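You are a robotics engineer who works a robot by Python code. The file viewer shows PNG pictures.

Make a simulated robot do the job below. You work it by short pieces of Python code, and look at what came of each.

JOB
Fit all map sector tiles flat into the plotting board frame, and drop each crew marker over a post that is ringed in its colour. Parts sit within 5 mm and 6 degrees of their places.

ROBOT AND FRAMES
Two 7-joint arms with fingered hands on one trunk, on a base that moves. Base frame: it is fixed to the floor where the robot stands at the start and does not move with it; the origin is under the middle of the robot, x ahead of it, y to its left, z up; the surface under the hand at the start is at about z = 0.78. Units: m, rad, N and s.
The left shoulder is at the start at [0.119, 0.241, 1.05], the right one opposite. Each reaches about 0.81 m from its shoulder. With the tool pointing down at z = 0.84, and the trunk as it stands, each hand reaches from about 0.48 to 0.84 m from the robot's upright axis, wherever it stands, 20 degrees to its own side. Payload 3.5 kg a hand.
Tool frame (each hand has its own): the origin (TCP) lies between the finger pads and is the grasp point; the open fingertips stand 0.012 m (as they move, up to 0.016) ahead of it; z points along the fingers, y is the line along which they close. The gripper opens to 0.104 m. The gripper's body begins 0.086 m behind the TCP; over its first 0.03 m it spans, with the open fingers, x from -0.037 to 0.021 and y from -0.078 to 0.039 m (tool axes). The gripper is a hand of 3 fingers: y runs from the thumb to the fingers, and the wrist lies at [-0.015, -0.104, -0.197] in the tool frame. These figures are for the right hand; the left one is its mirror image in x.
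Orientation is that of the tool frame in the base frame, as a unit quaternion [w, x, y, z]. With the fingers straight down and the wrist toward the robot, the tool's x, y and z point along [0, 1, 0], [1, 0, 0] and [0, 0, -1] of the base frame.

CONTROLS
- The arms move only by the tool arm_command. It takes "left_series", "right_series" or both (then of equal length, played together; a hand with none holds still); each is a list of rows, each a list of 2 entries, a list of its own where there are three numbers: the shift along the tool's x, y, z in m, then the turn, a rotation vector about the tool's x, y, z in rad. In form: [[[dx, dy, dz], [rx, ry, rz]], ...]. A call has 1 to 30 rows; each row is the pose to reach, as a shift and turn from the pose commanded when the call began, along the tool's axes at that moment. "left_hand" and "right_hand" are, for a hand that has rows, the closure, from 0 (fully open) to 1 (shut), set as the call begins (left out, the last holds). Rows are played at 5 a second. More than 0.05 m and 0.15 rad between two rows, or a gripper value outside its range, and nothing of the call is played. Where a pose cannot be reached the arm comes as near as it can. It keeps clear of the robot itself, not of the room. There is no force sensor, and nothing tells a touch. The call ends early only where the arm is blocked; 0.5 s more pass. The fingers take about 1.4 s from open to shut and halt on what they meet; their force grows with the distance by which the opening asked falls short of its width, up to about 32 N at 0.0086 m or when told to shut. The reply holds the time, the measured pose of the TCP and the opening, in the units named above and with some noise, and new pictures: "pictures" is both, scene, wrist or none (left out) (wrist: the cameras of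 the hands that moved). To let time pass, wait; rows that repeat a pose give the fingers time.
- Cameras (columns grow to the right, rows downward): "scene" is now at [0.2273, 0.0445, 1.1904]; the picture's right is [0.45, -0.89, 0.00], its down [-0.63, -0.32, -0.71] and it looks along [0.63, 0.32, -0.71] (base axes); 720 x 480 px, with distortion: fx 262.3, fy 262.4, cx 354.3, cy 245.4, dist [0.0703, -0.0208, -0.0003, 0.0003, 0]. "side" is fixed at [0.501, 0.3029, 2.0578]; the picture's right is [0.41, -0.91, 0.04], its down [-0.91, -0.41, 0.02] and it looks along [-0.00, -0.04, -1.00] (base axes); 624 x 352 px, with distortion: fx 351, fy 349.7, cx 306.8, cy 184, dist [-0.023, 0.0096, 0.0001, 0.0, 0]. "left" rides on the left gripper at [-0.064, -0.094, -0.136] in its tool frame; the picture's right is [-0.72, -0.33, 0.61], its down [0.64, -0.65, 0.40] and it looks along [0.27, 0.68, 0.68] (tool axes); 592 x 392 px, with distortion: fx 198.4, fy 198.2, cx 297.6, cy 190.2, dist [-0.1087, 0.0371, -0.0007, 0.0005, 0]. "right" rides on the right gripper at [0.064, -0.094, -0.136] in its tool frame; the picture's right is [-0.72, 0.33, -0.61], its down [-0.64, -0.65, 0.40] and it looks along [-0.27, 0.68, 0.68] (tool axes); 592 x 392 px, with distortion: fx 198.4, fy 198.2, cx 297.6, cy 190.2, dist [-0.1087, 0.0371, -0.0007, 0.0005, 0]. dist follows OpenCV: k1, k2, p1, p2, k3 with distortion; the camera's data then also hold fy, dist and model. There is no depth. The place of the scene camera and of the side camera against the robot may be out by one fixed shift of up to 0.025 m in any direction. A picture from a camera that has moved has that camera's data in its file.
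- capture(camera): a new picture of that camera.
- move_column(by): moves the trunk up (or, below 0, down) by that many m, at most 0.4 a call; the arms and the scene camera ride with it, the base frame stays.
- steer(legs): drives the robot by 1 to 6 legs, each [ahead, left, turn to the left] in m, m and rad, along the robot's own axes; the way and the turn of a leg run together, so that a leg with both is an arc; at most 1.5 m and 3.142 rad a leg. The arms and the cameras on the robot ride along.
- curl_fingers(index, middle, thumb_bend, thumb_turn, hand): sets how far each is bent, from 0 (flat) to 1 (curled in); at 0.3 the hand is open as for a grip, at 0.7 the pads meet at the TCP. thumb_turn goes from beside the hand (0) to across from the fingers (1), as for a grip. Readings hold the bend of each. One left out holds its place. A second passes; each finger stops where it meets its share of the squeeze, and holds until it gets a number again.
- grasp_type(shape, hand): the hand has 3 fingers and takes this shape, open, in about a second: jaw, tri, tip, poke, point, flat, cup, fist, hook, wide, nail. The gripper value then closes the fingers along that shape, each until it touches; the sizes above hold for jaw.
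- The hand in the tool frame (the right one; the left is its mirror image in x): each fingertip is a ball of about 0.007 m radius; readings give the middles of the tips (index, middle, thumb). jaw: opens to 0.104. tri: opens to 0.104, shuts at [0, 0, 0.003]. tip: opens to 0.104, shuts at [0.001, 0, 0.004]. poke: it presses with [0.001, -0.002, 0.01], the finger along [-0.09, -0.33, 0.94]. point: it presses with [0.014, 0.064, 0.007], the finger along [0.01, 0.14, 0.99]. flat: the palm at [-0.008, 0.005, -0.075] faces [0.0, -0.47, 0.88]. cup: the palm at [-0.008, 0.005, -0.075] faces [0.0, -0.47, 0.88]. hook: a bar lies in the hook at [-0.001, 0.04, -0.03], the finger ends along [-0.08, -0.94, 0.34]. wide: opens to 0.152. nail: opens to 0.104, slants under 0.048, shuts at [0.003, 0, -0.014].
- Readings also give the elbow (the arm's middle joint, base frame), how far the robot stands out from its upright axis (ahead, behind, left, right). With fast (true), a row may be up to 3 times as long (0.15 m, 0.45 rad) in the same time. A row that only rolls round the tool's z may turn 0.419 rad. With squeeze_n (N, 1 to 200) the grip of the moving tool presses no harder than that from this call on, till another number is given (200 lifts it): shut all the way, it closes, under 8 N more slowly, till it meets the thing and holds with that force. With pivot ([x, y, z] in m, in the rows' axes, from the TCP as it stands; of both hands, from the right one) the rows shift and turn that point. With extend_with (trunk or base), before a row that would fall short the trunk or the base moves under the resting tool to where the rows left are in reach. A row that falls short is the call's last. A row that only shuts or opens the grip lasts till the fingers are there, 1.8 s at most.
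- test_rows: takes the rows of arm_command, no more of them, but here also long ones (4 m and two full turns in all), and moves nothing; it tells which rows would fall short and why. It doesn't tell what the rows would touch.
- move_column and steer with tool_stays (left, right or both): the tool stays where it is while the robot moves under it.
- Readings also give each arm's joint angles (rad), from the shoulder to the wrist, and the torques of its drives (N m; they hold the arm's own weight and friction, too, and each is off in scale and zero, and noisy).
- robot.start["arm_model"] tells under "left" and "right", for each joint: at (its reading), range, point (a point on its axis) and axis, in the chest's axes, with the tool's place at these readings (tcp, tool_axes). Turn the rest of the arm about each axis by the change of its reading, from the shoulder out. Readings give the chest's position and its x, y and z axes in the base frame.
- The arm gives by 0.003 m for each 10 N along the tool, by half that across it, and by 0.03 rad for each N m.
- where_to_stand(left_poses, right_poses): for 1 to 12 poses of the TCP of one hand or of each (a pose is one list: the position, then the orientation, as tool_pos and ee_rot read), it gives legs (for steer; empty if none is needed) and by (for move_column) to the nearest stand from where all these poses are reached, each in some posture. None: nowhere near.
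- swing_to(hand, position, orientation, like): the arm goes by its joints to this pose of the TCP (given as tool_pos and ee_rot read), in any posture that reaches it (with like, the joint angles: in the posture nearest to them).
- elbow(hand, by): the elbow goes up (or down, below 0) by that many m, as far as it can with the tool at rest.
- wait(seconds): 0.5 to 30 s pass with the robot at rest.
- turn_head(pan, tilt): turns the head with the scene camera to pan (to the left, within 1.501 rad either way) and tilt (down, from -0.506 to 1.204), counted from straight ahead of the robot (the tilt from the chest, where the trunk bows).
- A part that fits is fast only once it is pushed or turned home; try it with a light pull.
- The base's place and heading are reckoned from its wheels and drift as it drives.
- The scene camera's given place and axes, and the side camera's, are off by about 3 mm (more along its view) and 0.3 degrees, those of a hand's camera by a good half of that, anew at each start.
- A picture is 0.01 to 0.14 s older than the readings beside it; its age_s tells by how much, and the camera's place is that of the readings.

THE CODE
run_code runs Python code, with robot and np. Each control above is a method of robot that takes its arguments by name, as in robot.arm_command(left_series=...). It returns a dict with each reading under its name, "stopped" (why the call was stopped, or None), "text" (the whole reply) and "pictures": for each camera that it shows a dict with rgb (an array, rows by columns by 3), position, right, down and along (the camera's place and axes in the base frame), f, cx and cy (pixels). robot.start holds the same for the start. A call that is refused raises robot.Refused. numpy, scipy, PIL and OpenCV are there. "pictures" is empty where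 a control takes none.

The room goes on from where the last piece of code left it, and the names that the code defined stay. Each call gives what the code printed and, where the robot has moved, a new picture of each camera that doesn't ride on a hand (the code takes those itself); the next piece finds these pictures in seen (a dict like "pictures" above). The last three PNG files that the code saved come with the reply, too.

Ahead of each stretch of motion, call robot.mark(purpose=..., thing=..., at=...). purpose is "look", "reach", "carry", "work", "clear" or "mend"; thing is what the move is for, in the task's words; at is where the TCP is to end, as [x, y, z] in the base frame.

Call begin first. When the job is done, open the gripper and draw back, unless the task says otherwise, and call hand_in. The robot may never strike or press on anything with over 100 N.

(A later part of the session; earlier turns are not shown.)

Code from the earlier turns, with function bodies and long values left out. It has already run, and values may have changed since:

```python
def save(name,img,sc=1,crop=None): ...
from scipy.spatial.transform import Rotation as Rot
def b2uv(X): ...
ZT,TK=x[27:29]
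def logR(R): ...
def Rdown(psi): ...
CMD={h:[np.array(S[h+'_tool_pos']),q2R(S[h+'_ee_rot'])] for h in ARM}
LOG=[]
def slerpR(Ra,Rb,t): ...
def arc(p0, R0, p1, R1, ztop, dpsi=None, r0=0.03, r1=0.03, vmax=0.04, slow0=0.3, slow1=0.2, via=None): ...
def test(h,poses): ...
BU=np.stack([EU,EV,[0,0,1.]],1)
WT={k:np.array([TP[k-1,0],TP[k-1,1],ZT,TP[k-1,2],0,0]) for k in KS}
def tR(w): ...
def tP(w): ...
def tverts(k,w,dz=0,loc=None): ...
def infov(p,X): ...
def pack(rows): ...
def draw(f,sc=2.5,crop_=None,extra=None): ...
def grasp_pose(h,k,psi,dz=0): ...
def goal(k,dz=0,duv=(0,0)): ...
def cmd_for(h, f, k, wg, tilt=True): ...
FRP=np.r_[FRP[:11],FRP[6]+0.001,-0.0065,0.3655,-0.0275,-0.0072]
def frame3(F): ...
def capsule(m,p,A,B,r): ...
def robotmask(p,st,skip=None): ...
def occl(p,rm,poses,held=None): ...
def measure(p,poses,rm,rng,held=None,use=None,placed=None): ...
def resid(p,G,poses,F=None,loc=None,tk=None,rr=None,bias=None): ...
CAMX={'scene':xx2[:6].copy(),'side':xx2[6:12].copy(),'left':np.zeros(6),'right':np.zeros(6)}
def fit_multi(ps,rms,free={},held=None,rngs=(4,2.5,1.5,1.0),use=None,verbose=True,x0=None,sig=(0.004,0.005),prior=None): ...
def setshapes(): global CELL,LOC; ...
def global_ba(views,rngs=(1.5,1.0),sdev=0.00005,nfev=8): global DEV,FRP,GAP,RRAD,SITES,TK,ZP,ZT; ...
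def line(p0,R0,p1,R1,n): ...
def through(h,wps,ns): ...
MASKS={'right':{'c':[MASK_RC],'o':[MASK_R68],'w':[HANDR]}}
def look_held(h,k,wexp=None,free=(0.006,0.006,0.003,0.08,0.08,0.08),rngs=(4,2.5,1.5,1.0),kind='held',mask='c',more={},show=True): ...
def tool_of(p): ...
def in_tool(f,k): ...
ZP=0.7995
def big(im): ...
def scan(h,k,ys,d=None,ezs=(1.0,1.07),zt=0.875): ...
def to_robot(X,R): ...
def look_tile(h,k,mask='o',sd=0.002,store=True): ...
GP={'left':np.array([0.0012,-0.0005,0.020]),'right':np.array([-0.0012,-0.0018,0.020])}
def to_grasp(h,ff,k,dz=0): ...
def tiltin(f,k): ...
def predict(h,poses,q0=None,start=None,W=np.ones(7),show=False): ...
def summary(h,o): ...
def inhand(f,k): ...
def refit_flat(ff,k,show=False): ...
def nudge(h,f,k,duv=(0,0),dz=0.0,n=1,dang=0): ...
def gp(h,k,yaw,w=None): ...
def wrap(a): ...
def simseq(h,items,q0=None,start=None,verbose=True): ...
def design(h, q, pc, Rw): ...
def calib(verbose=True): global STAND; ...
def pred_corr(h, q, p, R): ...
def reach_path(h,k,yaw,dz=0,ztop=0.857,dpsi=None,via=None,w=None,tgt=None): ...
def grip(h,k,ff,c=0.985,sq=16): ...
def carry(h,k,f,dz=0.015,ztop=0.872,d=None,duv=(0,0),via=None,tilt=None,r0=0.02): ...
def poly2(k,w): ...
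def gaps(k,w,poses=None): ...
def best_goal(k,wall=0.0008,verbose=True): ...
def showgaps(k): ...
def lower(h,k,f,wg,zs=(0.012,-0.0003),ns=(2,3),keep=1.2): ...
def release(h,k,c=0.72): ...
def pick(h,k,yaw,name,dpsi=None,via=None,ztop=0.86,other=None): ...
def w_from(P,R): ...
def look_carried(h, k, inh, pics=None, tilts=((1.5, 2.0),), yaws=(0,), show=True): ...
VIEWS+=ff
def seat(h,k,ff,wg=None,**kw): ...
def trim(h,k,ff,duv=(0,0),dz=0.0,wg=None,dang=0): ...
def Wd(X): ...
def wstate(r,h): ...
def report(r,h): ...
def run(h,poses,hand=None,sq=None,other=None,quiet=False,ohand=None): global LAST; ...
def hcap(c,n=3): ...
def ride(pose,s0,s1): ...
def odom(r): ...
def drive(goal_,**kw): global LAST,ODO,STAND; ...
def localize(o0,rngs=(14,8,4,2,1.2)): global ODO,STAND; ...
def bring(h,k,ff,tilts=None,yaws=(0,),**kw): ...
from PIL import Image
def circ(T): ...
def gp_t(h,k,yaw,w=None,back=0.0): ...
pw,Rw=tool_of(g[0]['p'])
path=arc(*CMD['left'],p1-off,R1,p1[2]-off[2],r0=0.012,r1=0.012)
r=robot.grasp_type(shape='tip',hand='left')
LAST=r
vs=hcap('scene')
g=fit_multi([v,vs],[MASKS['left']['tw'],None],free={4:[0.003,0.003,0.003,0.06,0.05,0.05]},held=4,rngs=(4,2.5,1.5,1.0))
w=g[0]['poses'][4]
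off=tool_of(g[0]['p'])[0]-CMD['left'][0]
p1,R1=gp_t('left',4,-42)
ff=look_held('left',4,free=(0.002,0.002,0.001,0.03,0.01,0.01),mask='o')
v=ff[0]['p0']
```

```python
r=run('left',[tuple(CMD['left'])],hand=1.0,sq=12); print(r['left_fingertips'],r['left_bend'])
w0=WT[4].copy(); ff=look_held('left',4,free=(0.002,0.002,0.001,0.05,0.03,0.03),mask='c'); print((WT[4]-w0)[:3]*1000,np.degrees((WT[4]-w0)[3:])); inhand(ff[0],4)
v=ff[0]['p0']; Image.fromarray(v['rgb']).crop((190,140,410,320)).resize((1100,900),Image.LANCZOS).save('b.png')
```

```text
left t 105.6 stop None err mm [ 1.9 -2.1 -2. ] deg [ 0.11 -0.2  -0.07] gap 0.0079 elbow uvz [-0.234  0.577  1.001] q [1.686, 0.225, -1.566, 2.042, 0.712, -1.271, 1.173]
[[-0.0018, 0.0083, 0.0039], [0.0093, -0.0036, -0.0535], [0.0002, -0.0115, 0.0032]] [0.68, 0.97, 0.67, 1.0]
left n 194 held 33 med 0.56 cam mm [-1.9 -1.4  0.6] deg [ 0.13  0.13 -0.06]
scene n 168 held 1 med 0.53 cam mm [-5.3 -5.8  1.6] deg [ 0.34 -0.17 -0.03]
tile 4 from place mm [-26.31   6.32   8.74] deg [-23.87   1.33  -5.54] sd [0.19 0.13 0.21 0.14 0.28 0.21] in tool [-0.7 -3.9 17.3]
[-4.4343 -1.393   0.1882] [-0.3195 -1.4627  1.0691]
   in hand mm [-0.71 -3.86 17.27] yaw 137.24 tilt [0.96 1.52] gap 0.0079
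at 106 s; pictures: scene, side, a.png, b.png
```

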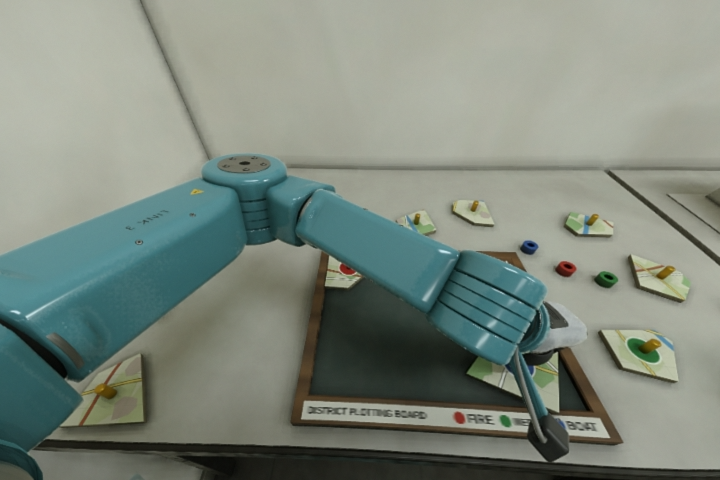

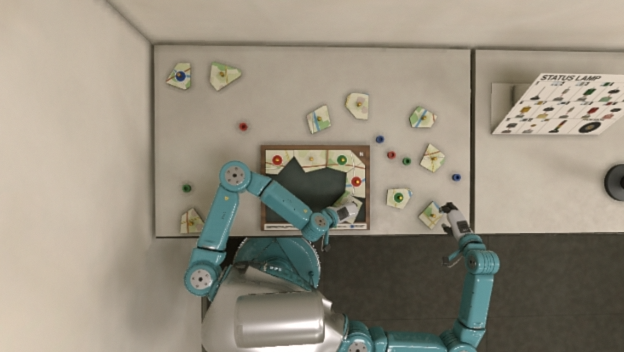

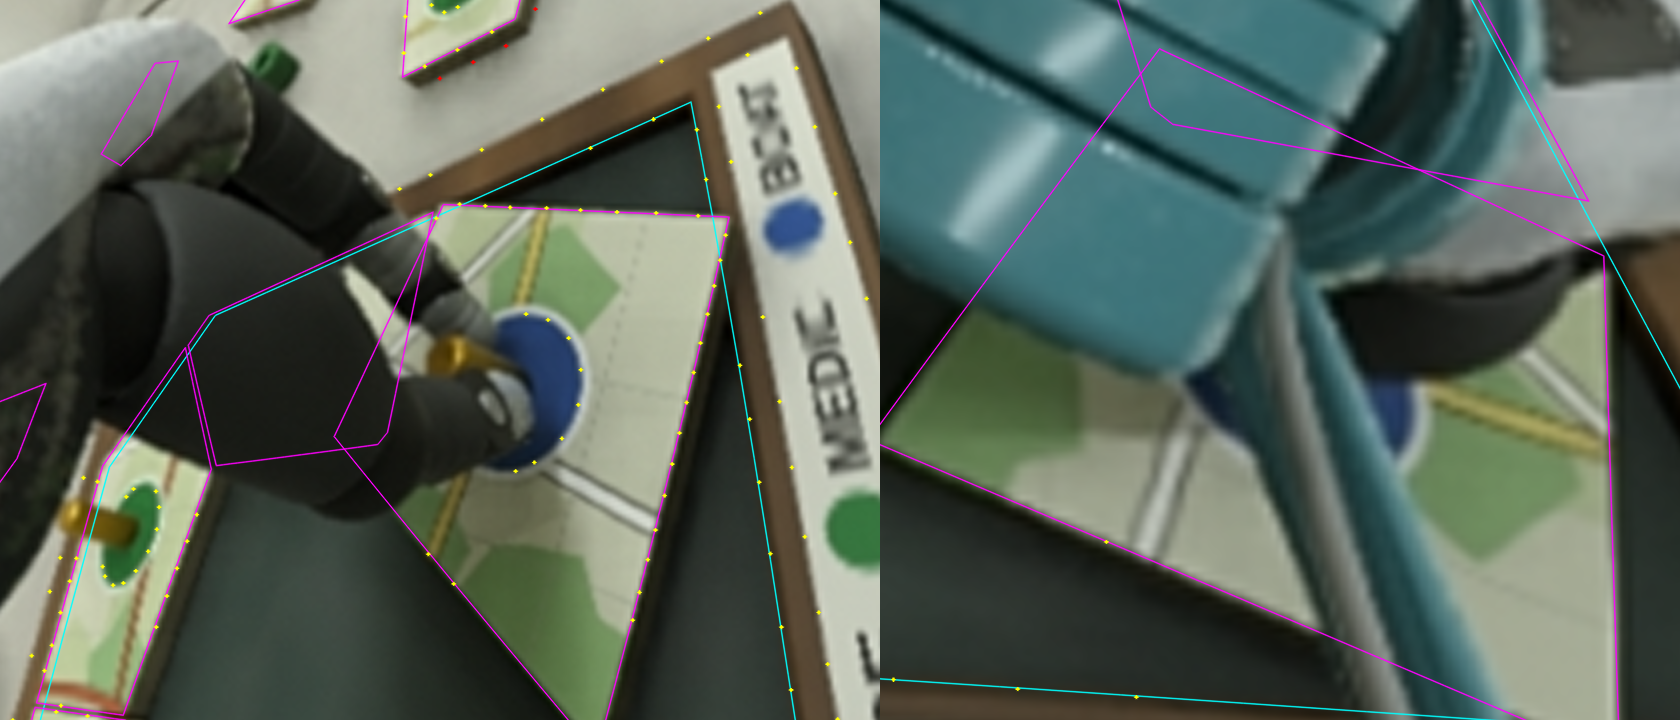

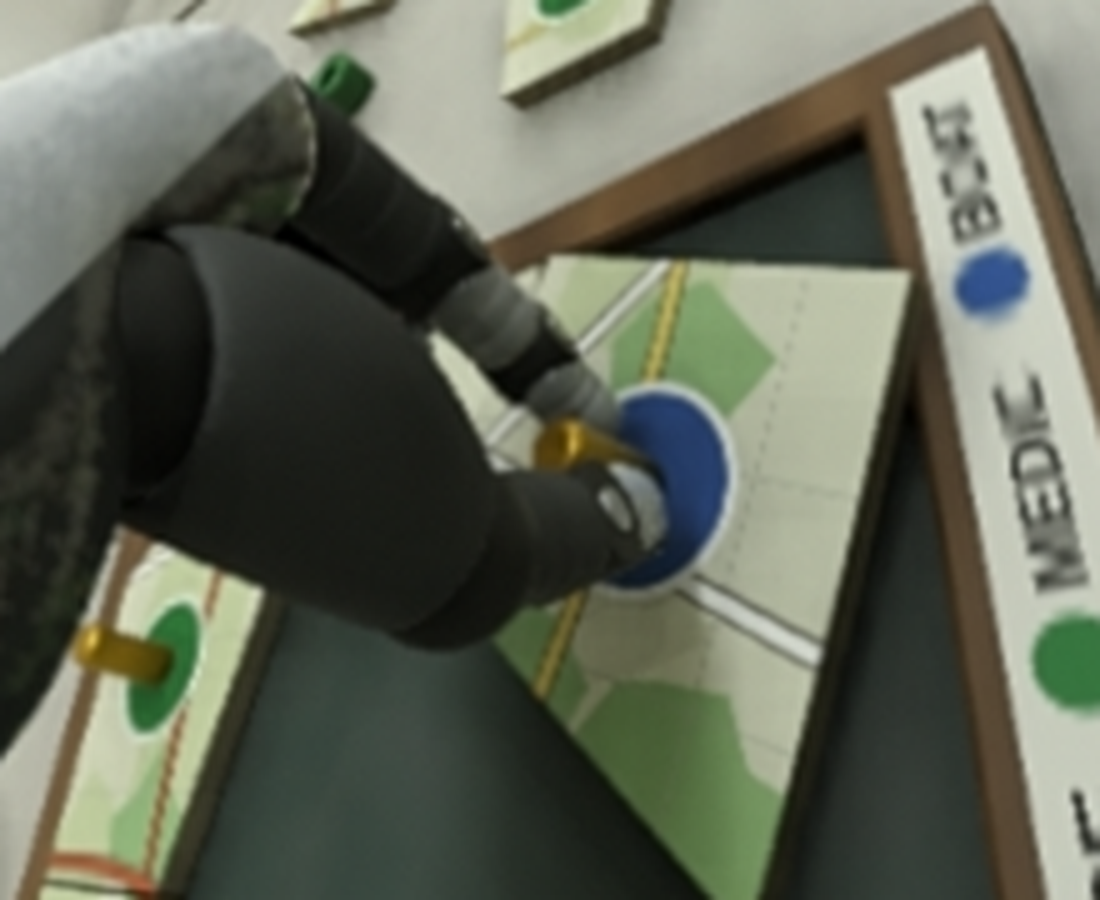

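```python
VIEWS.extend(ff)
off=tool_of(ff[0]['p'])[0]-CMD['left'][0]
wg=goal(4,0.015); pn,Rn=cmd_for('left',ff[0],4,wg)
path=arc(*CMD['left'],pn,Rn,0.844,r0=0.012,r1=0.008); print(len(path),summary('left',predict('left',path)),test('left',path))
robot.mark(purpose='carry',thing='map sector tile 4',at=[float(x) for x in pn-[0,0,0.015]])
inh=in_tool(ff[0],4)[:2]; r=run('left',path); print(r['left_fingertips'],r['left_bend'])
ff=look_carried('left',4,inh,tilts=(None,)); showgaps(4)
```

```text
7 margin 0.37 (j2 row 6/7) q4min 1.83 |q6|min 1.31 q2max 0.22 elbow z 1.008..1.010 u -0.23..-0.16 wrist u 0.00 qend [ 1.71 -0.03 -1.53  1.83  0.77 -1.62  1.49] every row is in reach
left t 107.7 stop None err mm [ 2.3 -1.2 -2.4] deg [ 0.5  -0.07 -0.18] gap 0.0077 elbow uvz [-0.158  0.542  1.007] q [1.717, -0.042, -1.534, 1.812, 0.775, -1.618, 1.477]
[[-0.0018, 0.0083, 0.0039], [0.0088, -0.002, -0.0591], [-0.0006, -0.0112, 0.0031]] [0.68, 1.0, 0.67, 1.0]
tile 4 score 30.4 of [32, 2] from place mm [-0.81  2.21 14.43] deg [-1.6  -0.32 -0.23] sd [0.14 0.19 0.25 0.15 0.31 0.29]
   in hand mm [-0.99 -3.92 17.26] yaw 138.73 tilt [1.6  1.53] gap 0.0077
   gaps 4 [(-2, 2.7, 0.3), (13, 0.9, -1.6), ('(2)', 1.4, -1.5), (-1, 4.6, 1.6)]
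at 108 s; pictures: scene, side, a.png
```

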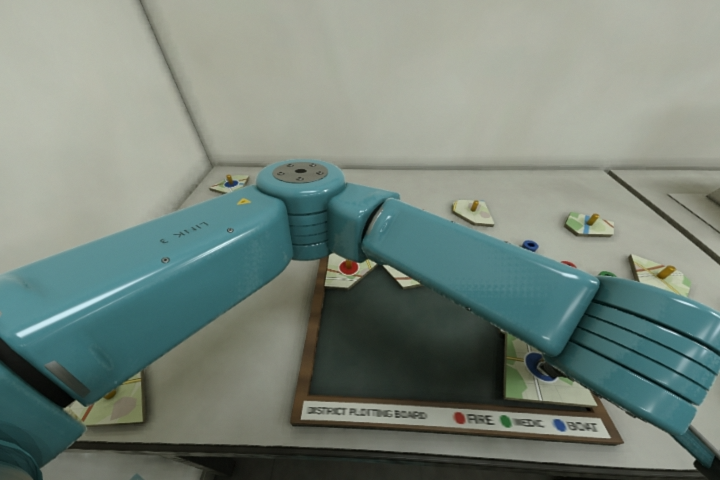

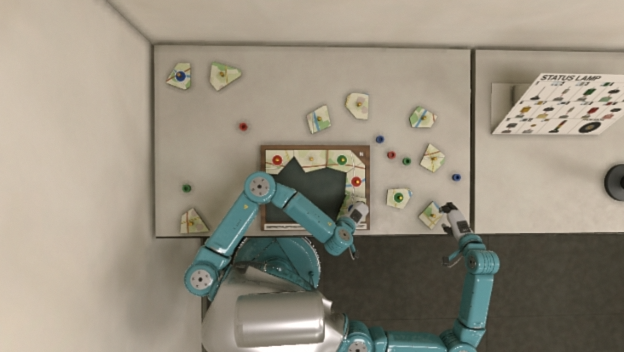

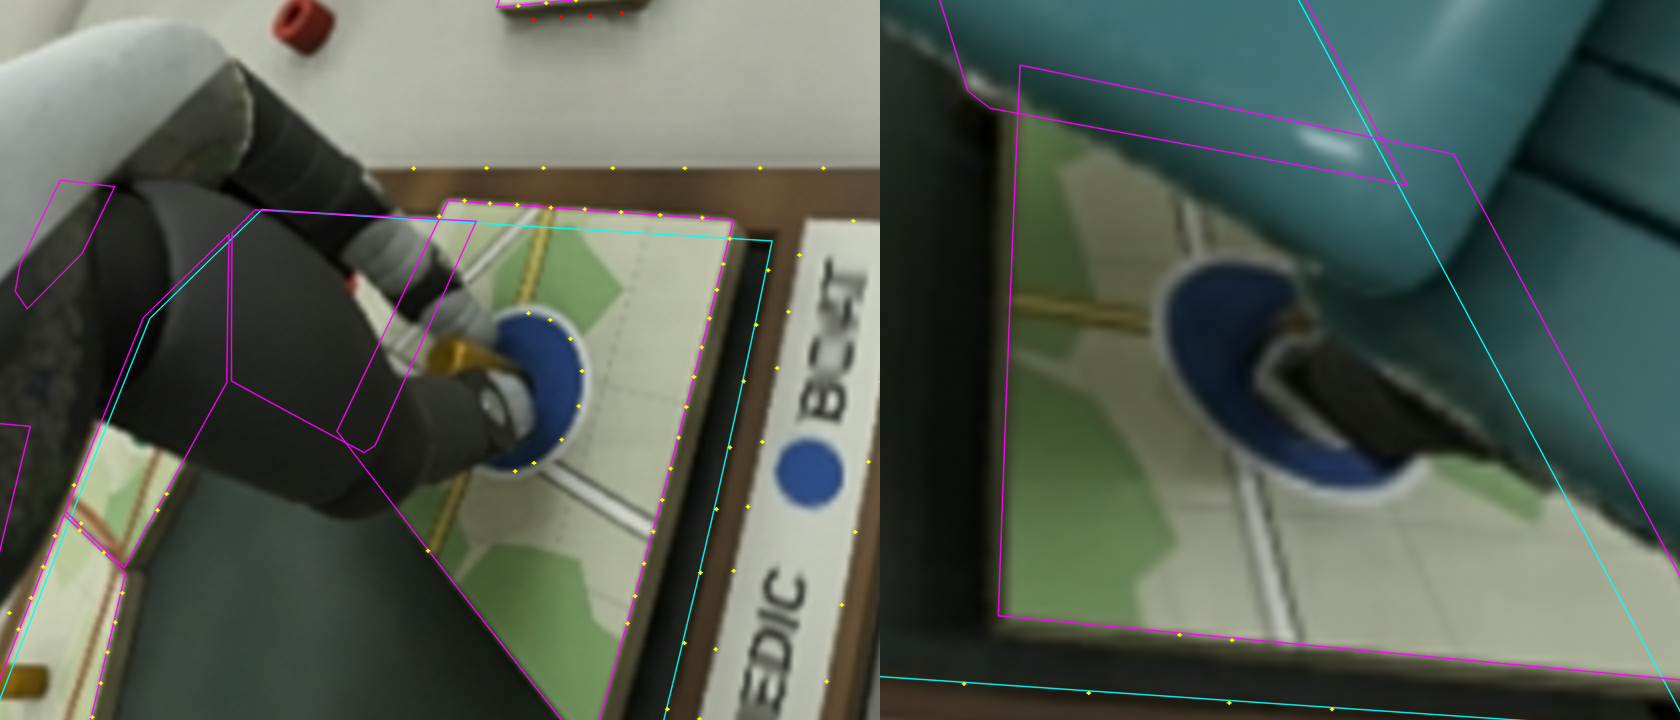

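```python
VIEWS.extend(ff); ff=seat('left',4,ff); print(LAST['left_fingertips'])
```

```text
best goal [-0.47  0.02  0.04] [(-2, np.float64(1.1), np.float64(1.1)), (13, np.float64(1.9), np.float64(1.4)), (2, np.float64(1.3), np.float64(1.4)), (-1, np.float64(0.6), np.float64(0.7))]
left t 109.1 stop None err mm [ 1.2 -2.1 -2.9] deg [ 0.31 -0.05 -0.1 ] gap 0.0065 elbow uvz [-0.155  0.538  0.998] q [1.689, -0.056, -1.56, 1.806, 0.742, -1.632, 1.518]
tile 4 score 6.4 of [7, 0] from place mm [ 0.21 -1.82 -0.93] deg [-1.44 -2.57 -5.85] sd [0.39 1.08 1.53 2.11 3.42 1.88]
   in hand mm [-2.17 -2.58 17.76] yaw 140.04 tilt [ 7.29 -0.41] gap 0.0065
   gaps 4 [(-2, 1.5, -0.6), (13, 4.6, 2.3), ('(2)', 3.7, 1.1), (-1, 0.4, -2.3)]
[[-0.0026, 0.0055, 0.0016], [0.0088, -0.002, -0.0591], [-0.0045, -0.0052, 0.0011]]
at 109 s; pictures: scene, side, a.png
```

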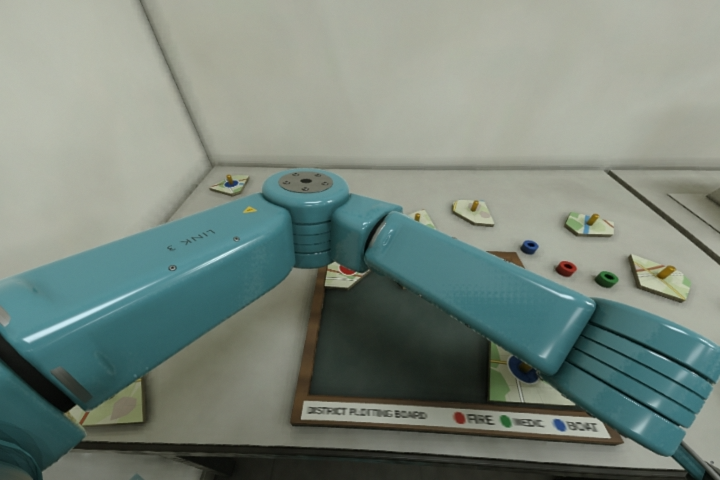

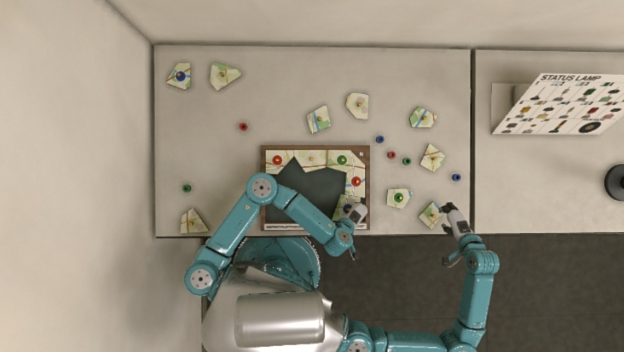

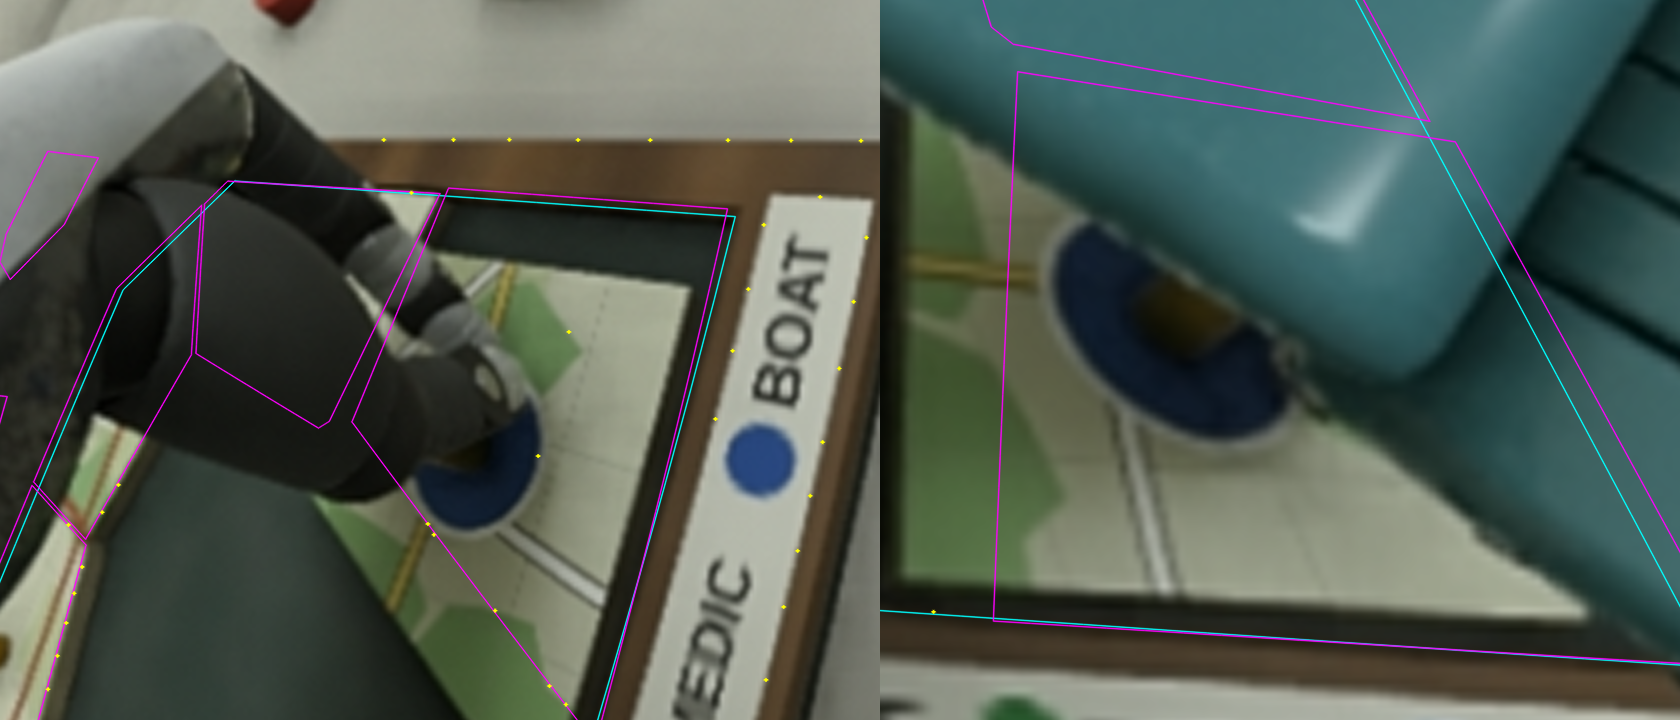

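```python
VIEWS[:]=VIEWS[:-2]
WT[4]=goal(4,0,(-0.016,0.004))
ff=look_held('left',4,free=(0.006,0.006,0.002,0.08,0.03,0.03),mask='c',rngs=(6,4,2.5,1.5,1.0)); inhand(ff[0],4); showgaps(4)
v=ff[0]['p0']; Image.fromarray(v['rgb']).crop((190,140,410,320)).resize((1100,900),Image.LANCZOS).save('b.png')
print(LAST['text'])
```

```text
left n 186 held 26 med 0.46 cam mm [-0.1  0.6 -0.2] deg [ 0.06  0.03 -0.03]
scene n 91 held 1 med 0.51 cam mm [-4.8 -5.9  2.3] deg [ 0.3  -0.09 -0.01]
tile 4 from place mm [-17.3    3.83  -0.37] deg [0.49 0.42 0.09] sd [0.1  0.21 0.24 0.16 0.4  0.3 ] in tool [14.8 -9.8 17.3]
   in hand mm [14.79 -9.79 17.35] yaw 138.45 tilt [0.87 1.23] gap 0.0065
   gaps 4 [(-2, 17.6, 18.3), (13, 0.4, 0.5), ('(2)', -16.1, -15.2), (-1, 4.0, 4.9)]
time_s: 109.1
left_tool_pos: [0.4772, 0.0479, 0.8149]
left_ee_rot: [0.005, 0.802, 0.597, 0.016]
left_finger_gap: 0.0065
left_shape: tip
left_bend: [0.71, 1.0, 0.74, 1.0]
left_fingertips: [[-0.0026, 0.0055, 0.0016], [0.0088, -0.002, -0.0591], [-0.0045, -0.0052, 0.0011]]
left_joint angles: [1.689, -0.056, -1.56, 1.806, 0.742, -1.632, 1.518]
left_joint torques: [8.83, -0.63, 7.1, 1.69, -0.55, 0.23, -0.05]
left_elbow: [0.4269, 0.3646, 0.9985]
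right_tool_pos: [0.5797, -0.2269, 0.8977]
right_ee_rot: [0.0, 0.498, 0.867, 0.001]
right_finger_gap: 0.0357
right_shape: jaw
right_bend: [0.57, 0.57, 0.56, 1.0]
right_fingertips: [[0.006, 0.0233, 0.0043], [-0.0109, 0.0239, 0.0042], [0.0009, -0.0254, 0.0034]]
right_joint angles: [1.932, 1.339, -1.504, 1.676, 1.731, -1.075, -0.211]
right_joint torques: [9.11, -0.7, 7.52, 0.08, 0.37, 0.42, 0.11]
right_elbow: [0.2268, -0.3576, 1.0567]
left joints allow a turn about the tool's z of: [2.618, -1.047]
trunk travel left (down, up): [-0.148, 0.606]
robot x, y, heading: [0.0129, 0.1696, 0.001]
stands out: [0.632, 0.24, 0.296, 0.587]
chest position: [0.113, 0.1716, 1.0544]
chest axes: [[0.9599, -0.0006, -0.2805], [0.0006, 1.0, 0.0], [0.2805, -0.0002, 0.9599]]
head pan, tilt: [0.466, 0.785]
at 109 s; pictures: a.png, b.png
```

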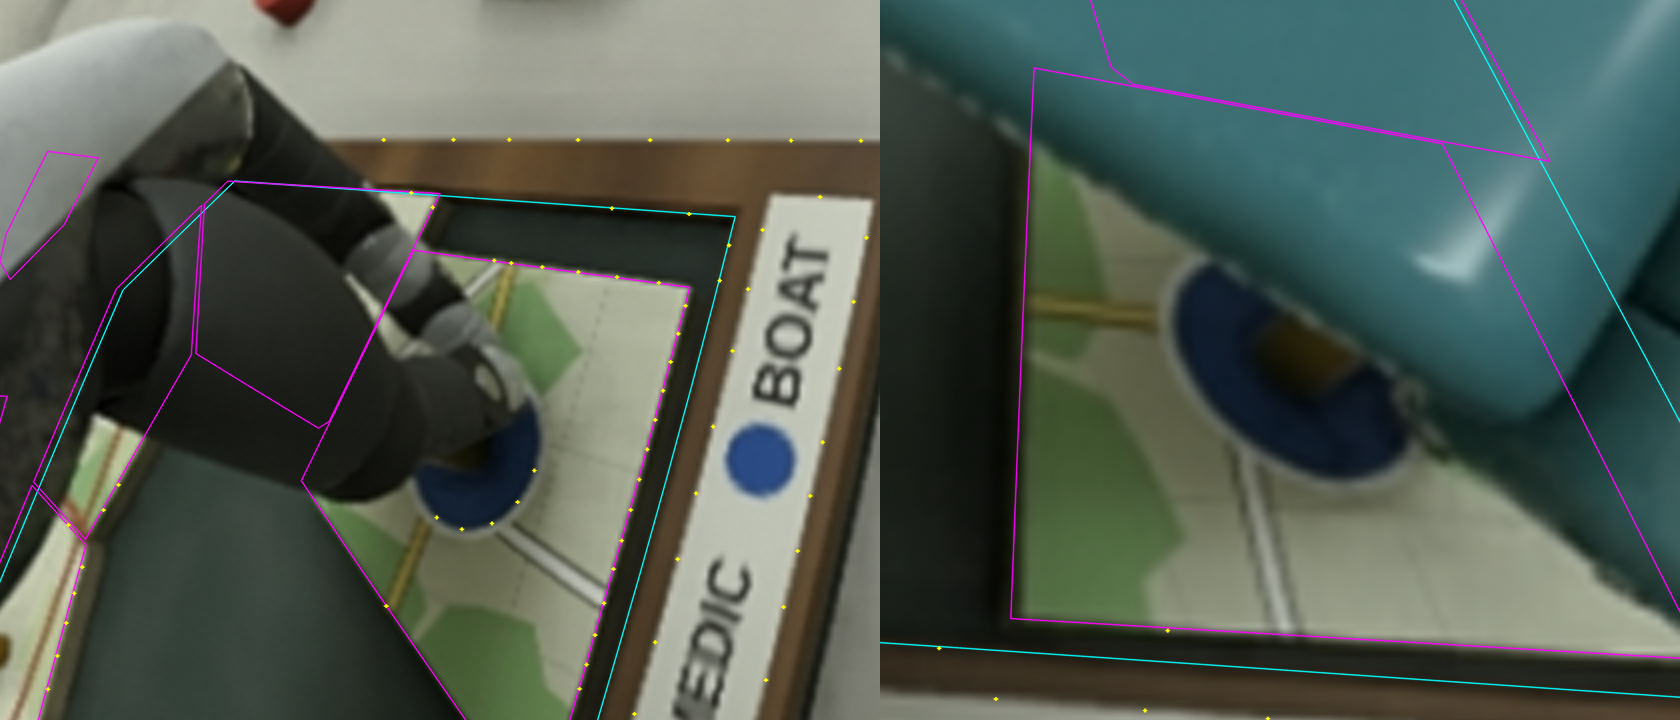

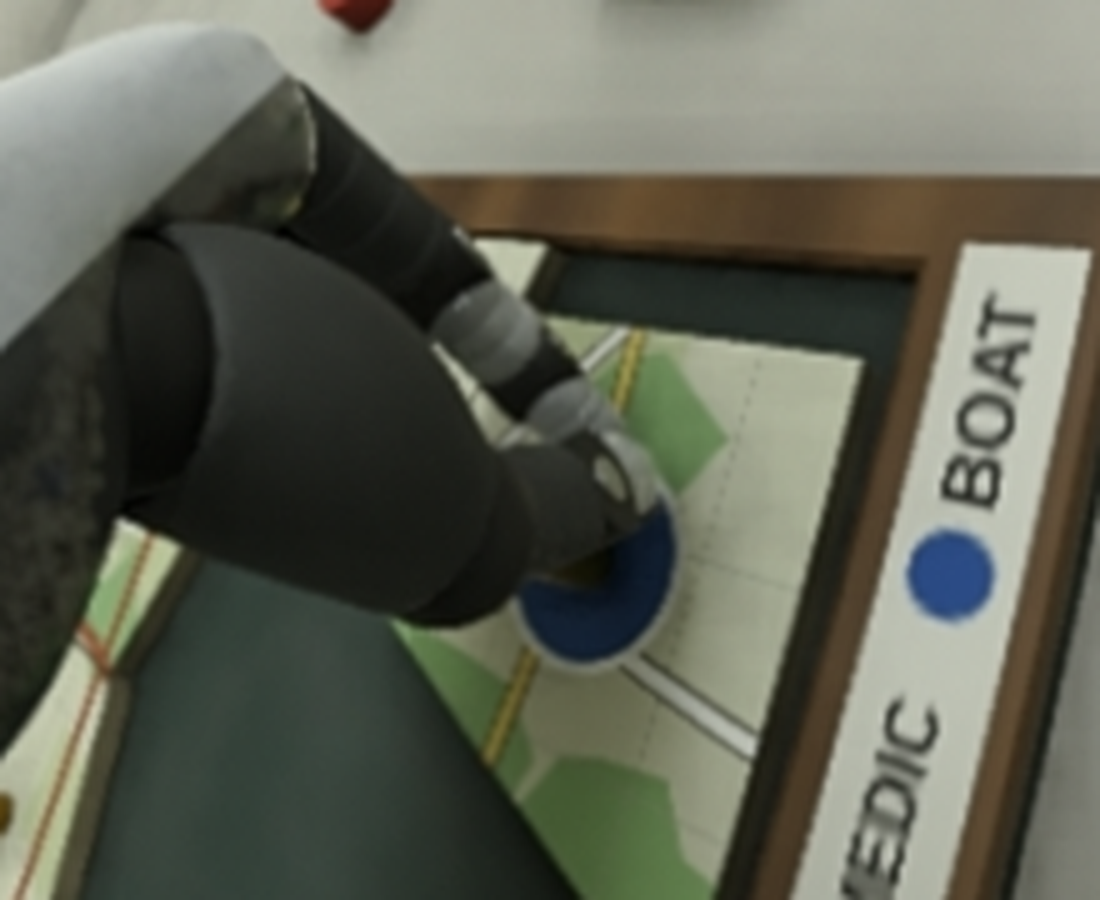

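```python
fprev=VIEWS[-2]; t_,Rin_,pw0,Rw0=in_tool(fprev,4); pw1,Rw1=tool_of(ff[0]['p'])
wp=w_from(pw1+Rw1@t_,Rw1@Rin_); print('would-be pose',((wp-goal(4))[:3]*1000).round(2),np.degrees((wp-goal(4))[3:]).round(2)); print([(j,round(a*1e3,1),round(b*1e3,1)) for j,a,b in gaps(4,wp)])
print('cmd move',(BU.T@(LOG[-1][1][0]-LOG[-2][1][0])*1000).round(2),'seen move',(BU.T@(pw1-pw0)*1000).round(2))
print('cmd rot',np.degrees(BU.T@logR(LOG[-1][1][1]@LOG[-2][1][1].T)).round(2),'seen',np.degrees(BU.T@logR(Rw1@Rw0.T)).round(2))
print(FRP)
```

```text
would-be pose [-1.54 -2.09 -0.46] [ 0.19 -0.29 -0.27]
[(-2, np.float64(2.1), np.float64(2.3)), (13, np.float64(4.0), np.float64(3.8)), (2, np.float64(0.9), np.float64(1.3)), (-1, np.float64(-1.6), np.float64(-1.3))]
cmd move [  0.26  -2.13 -14.73] seen move [ -0.83  -4.24 -14.88]
cmd rot [-0.01  0.01  1.64] seen [ 0.03 -0.02  1.79]
[-0.1609  0.4105  0.002   0.36    0.2603  0.0546  0.7966  0.0175  0.0175  0.0315  0.0175  0.7985 -0.0047  0.3646 -0.0277 -0.0076]
at 109 s; pictures: none, as the robot has not moved
```

```python
GP['left']=np.array([-0.001,-0.0034,0.0175]); WT[4][2]=ZP; WT[4][4:]=0
def grip(h,k,ff,c=1.0,sq=7,kind='table'):
    p,R=CMD[h]; e=in_tool(ff[0],k)[0]-GP[h]
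    if abs(e[0])>0.0008 or abs(e[1])>0.0015 or abs(e[2])>0.002: p=p+R@e; run(h,[(p,R)],hand=0.80,quiet=True)
    r=run(h,[(p,R)],hand=c,sq=sq); print(r[h+'_fingertips'],r[h+'_bend'])
    w0=WT[k].copy(); g=look_held(h,k,free=(0.003,0.003,0.0003,0.08,0.004,0.004),kind=kind); d=WT[k]-w0; print('   moved',(d[:3]*1000).round(1),np.degrees(d[3:]).round(2)); inhand(g[0],k); VIEWS.extend(g); return g
p,R=CMD['left']; e=in_tool(ff[0],4)[0]-GP['left']; print(e*1000)
robot.mark(purpose='mend',thing='map sector tile 4',at=[float(x) for x in p+R@e])
run('left',[(p+R@[-0.001,0,0],R)]*2+[(p+R@[0,e[1]*0.4,0],R),(p+R@[e[0]*0.15,e[1]*0.9,0],R),(p+R@[e[0]*0.6,e[1],0],R),(p+R@e,R)],hand=0.72)
print(LAST['left_fingertips'])
ff=look_held('left',4,free=(0.003,0.003,0.0003,0.05,0.003,0.003),mask='o',kind='placed')
```

```text
[15.7955 -6.3766 -0.5198]
left t 111.1 stop None err mm [ 2.7 -2.1 -3.2] deg [ 0.31 -0.05 -0.1 ] gap 0.0263 elbow uvz [-0.169  0.548  1.002] q [1.693, -0.002, -1.569, 1.869, 0.744, -1.63, 1.532]
[[0.0003, 0.0221, 0.0037], [0.009, -0.0035, -0.0475], [0.0003, -0.0218, 0.0027]]
left n 188 held 28 med 0.57 cam mm [ 0.3  0.3 -0.5] deg [-0.08 -0.03 -0.07]
scene n 94 held 0 med 0.55 cam mm [-5.1 -5.8  1.9] deg [ 0.32 -0.14 -0.03]
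tile 4 from place mm [-16.92   3.76  -0.53] deg [0.33 0.04 0.01] sd [0.14 0.19 0.34 0.09 0.16 0.15] in tool [-1.4 -4.4 16. ]
at 111 s; pictures: scene, side, a.png
```

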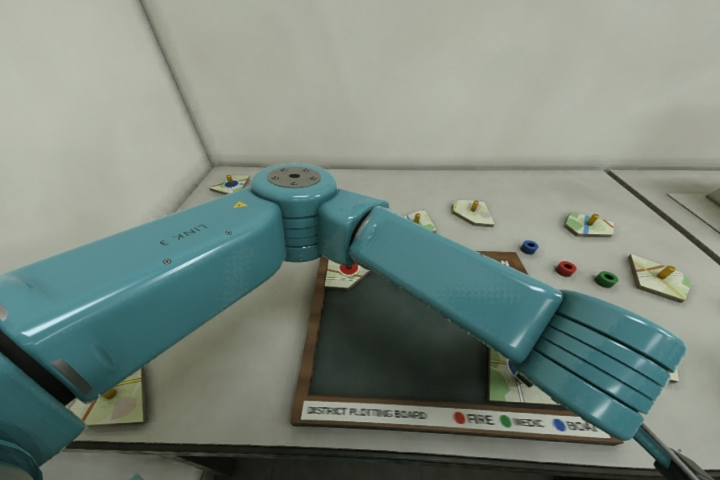

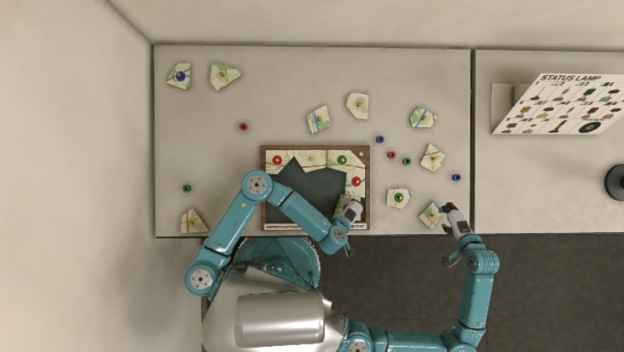

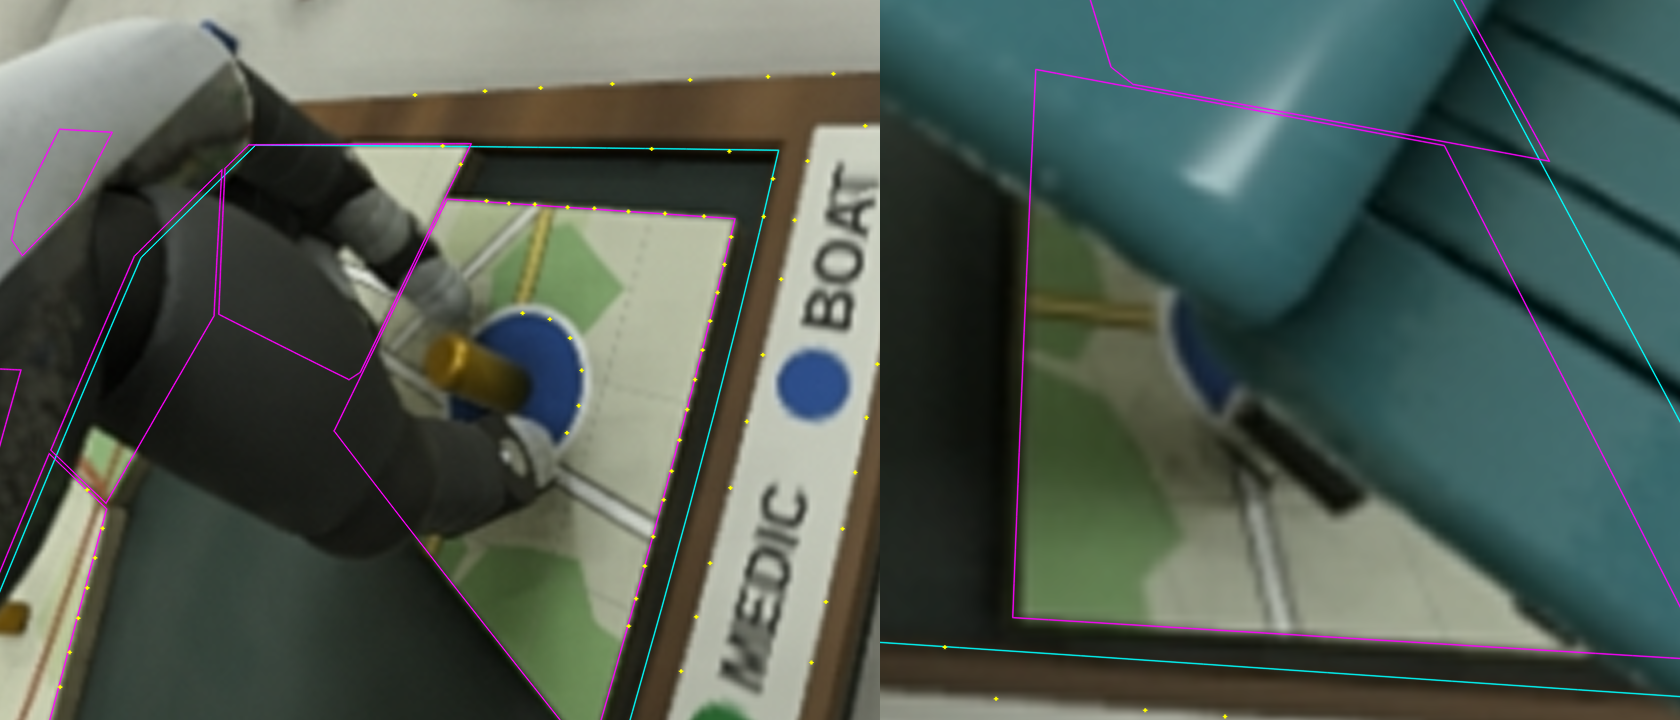

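```python
VIEWS.extend(ff); ff=grip('left',4,ff,kind='placed')
wg=goal(4,0.0003,(-0.0012,0.0004)); wg[2]=ff[0]['poses'][4][2]+0.0008; wg[4:]=ff[0]['poses'][4][4:]
pn,Rn=cmd_for('left',ff[0],4,wg); p,R=CMD['left']
robot.mark(purpose='carry',thing='map sector tile 4',at=[float(x) for x in pn])
inh=in_tool(ff[0],4)[:2]; dv=BU@np.array([0,-0.0005,0.0006])
r=run('left',[(p+(pn-p)*s+dv*k_,slerpR(R,Rn,s)) for s,k_ in [(0.12,1),(0.45,1),(0.8,0.5),(0.95,0),(1,0)]]); print(r['left_fingertips'])
ff=look_carried('left',4,inh,tilts=(None,)); showgaps(4)
```

```text
left t 112.6 stop None err mm [ 2.6 -2.4 -3.1] deg [ 0.31 -0.05 -0.1 ] gap 0.0059 elbow uvz [-0.168  0.548  1.   ] q [1.693, -0.003, -1.569, 1.868, 0.744, -1.63, 1.532]
[[-0.002, 0.0103, 0.0044], [0.0093, -0.0034, -0.0518], [-0.0005, -0.0121, 0.0027]] [0.67, 0.96, 0.67, 1.0]
left n 198 held 31 med 0.58 cam mm [ 0.4  0.1 -0.5] deg [-0.07 -0.04 -0.07]
scene n 93 held 0 med 0.53 cam mm [-5.1 -5.8  1.9] deg [ 0.32 -0.14 -0.03]
tile 4 from place mm [-16.58   4.51  -0.42] deg [-1.62 -0.19  0.18] sd [0.11 0.16 0.24 0.11 0.22 0.2 ] in tool [-0.9 -3.7 16.1]
   moved [0.3 0.7 0.1] [-1.96 -0.22  0.17]
   in hand mm [-0.91 -3.72 16.07] yaw 140.58 tilt [1.21 1.73] gap 0.0059
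left t 113.8 stop None err mm [ 1.8 -2.6 -3.5] deg [ 0.18 -0.12 -0.01] gap 0.0059 elbow uvz [-0.154  0.537  1.   ] q [1.691, -0.061, -1.562, 1.796, 0.742, -1.641, 1.539]
[[-0.002, 0.0103, 0.0044], [0.0084, -0.0019, -0.0592], [-0.0005, -0.0121, 0.0027]]
tile 4 score 30.3 of [32, 0] from place mm [-0.94  0.55  1.32] deg [-0.23 -0.99 -0.18] sd [0.11 0.19 0.22 0.13 0.34 0.24]
   in hand mm [-1.15 -4.05 15.69] yaw 140.78 tilt [1.84 2.19] gap 0.0059
   gaps 4 [(-2, 1.8, 1.4), (13, 1.6, 0.8), ('(2)', 0.9, 0.5), (-1, 1.4, 1.0)]
at 114 s; pictures: scene, side, a.png
```

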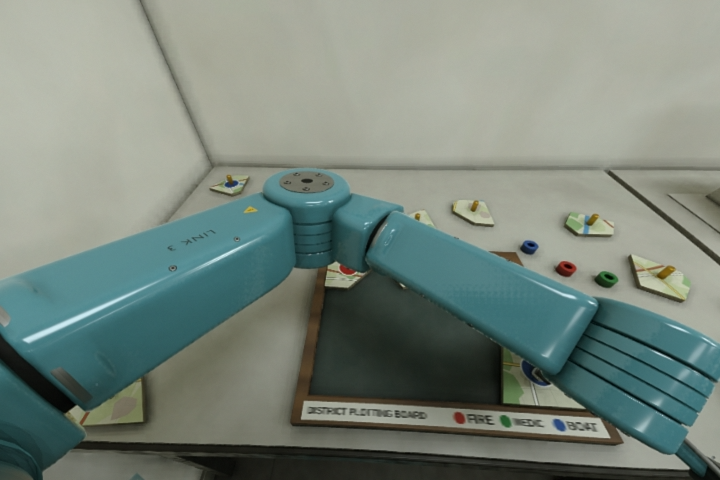

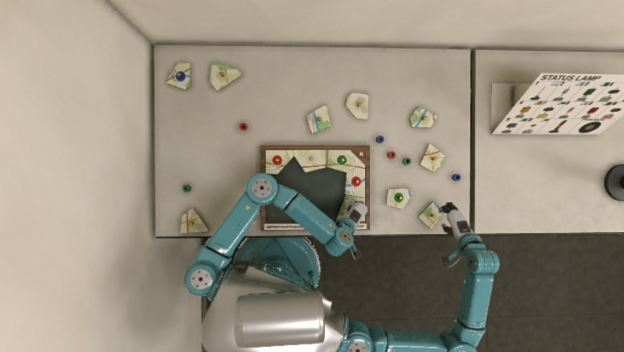

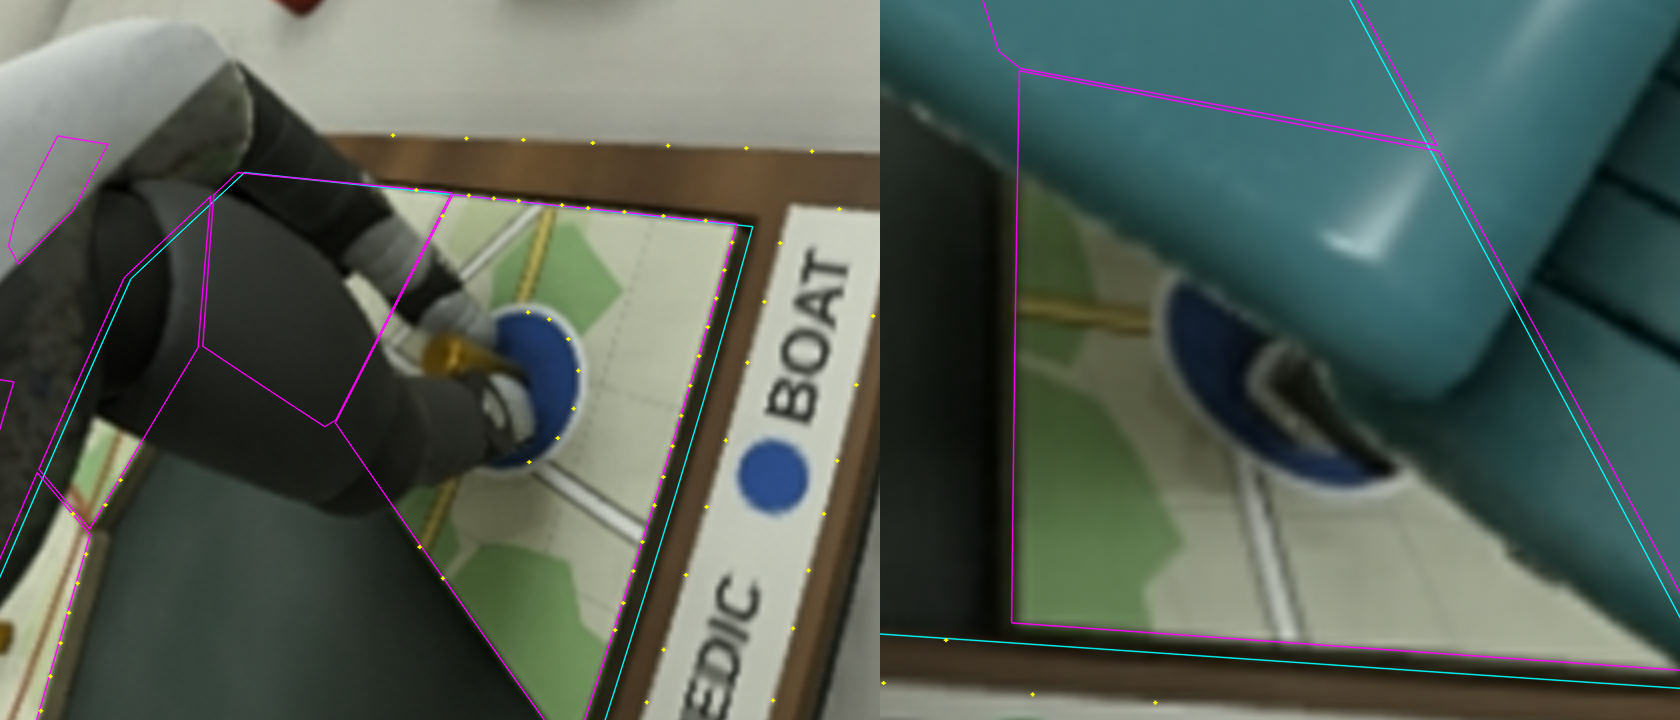

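```python
VIEWS.extend(ff); ff=trim('left',4,ff,(-0.0001,0.0001),-0.0012); ff=release('left',4)
```

```text
left t 114.5 stop None err mm [ 1.7 -1.9 -2.1] deg [0.2  0.03 0.17] gap 0.0059 elbow uvz [-0.153  0.538  1.   ] q [1.688, -0.065, -1.564, 1.794, 0.737, -1.646, 1.55]
tile 4 score 30.9 of [32, 0] from place mm [-0.83 -0.36 -0.15] deg [0.17 0.28 0.41] sd [0.12 0.18 0.24 0.12 0.23 0.26]
   in hand mm [-1.02 -3.89 15.71] yaw 140.8 tilt [0.56 1.64] gap 0.0059
   gaps 4 [(-2, 1.4, 1.6), (13, 2.2, 1.9), ('(2)', 1.0, 1.3), (-1, 0.1, 0.4)]
left n 184 held 28 med 0.57 cam mm [0.7 0.7 1. ] deg [ 0.05 -0.   -0.12]
scene n 95 held 0 med 0.63 cam mm [-4.2 -7.3  4. ] deg [0.43 0.04 0.05]
tile 4 from place mm [-1.   -0.19 -0.29] deg [0.35 0.   0.01] sd [0.12 0.16 0.29 0.07 0.06 0.06] in tool [-0.7 -3.9 15.9]
   neighbour 13 seen moved [0. 0.] 0.0
   gaps 4 [(-2, 1.4, 1.9), (13, 2.0, 1.9), ('(2)', 0.6, 1.3), (-1, 0.1, 0.7)]
at 116 s; pictures: scene, side, a.png
```

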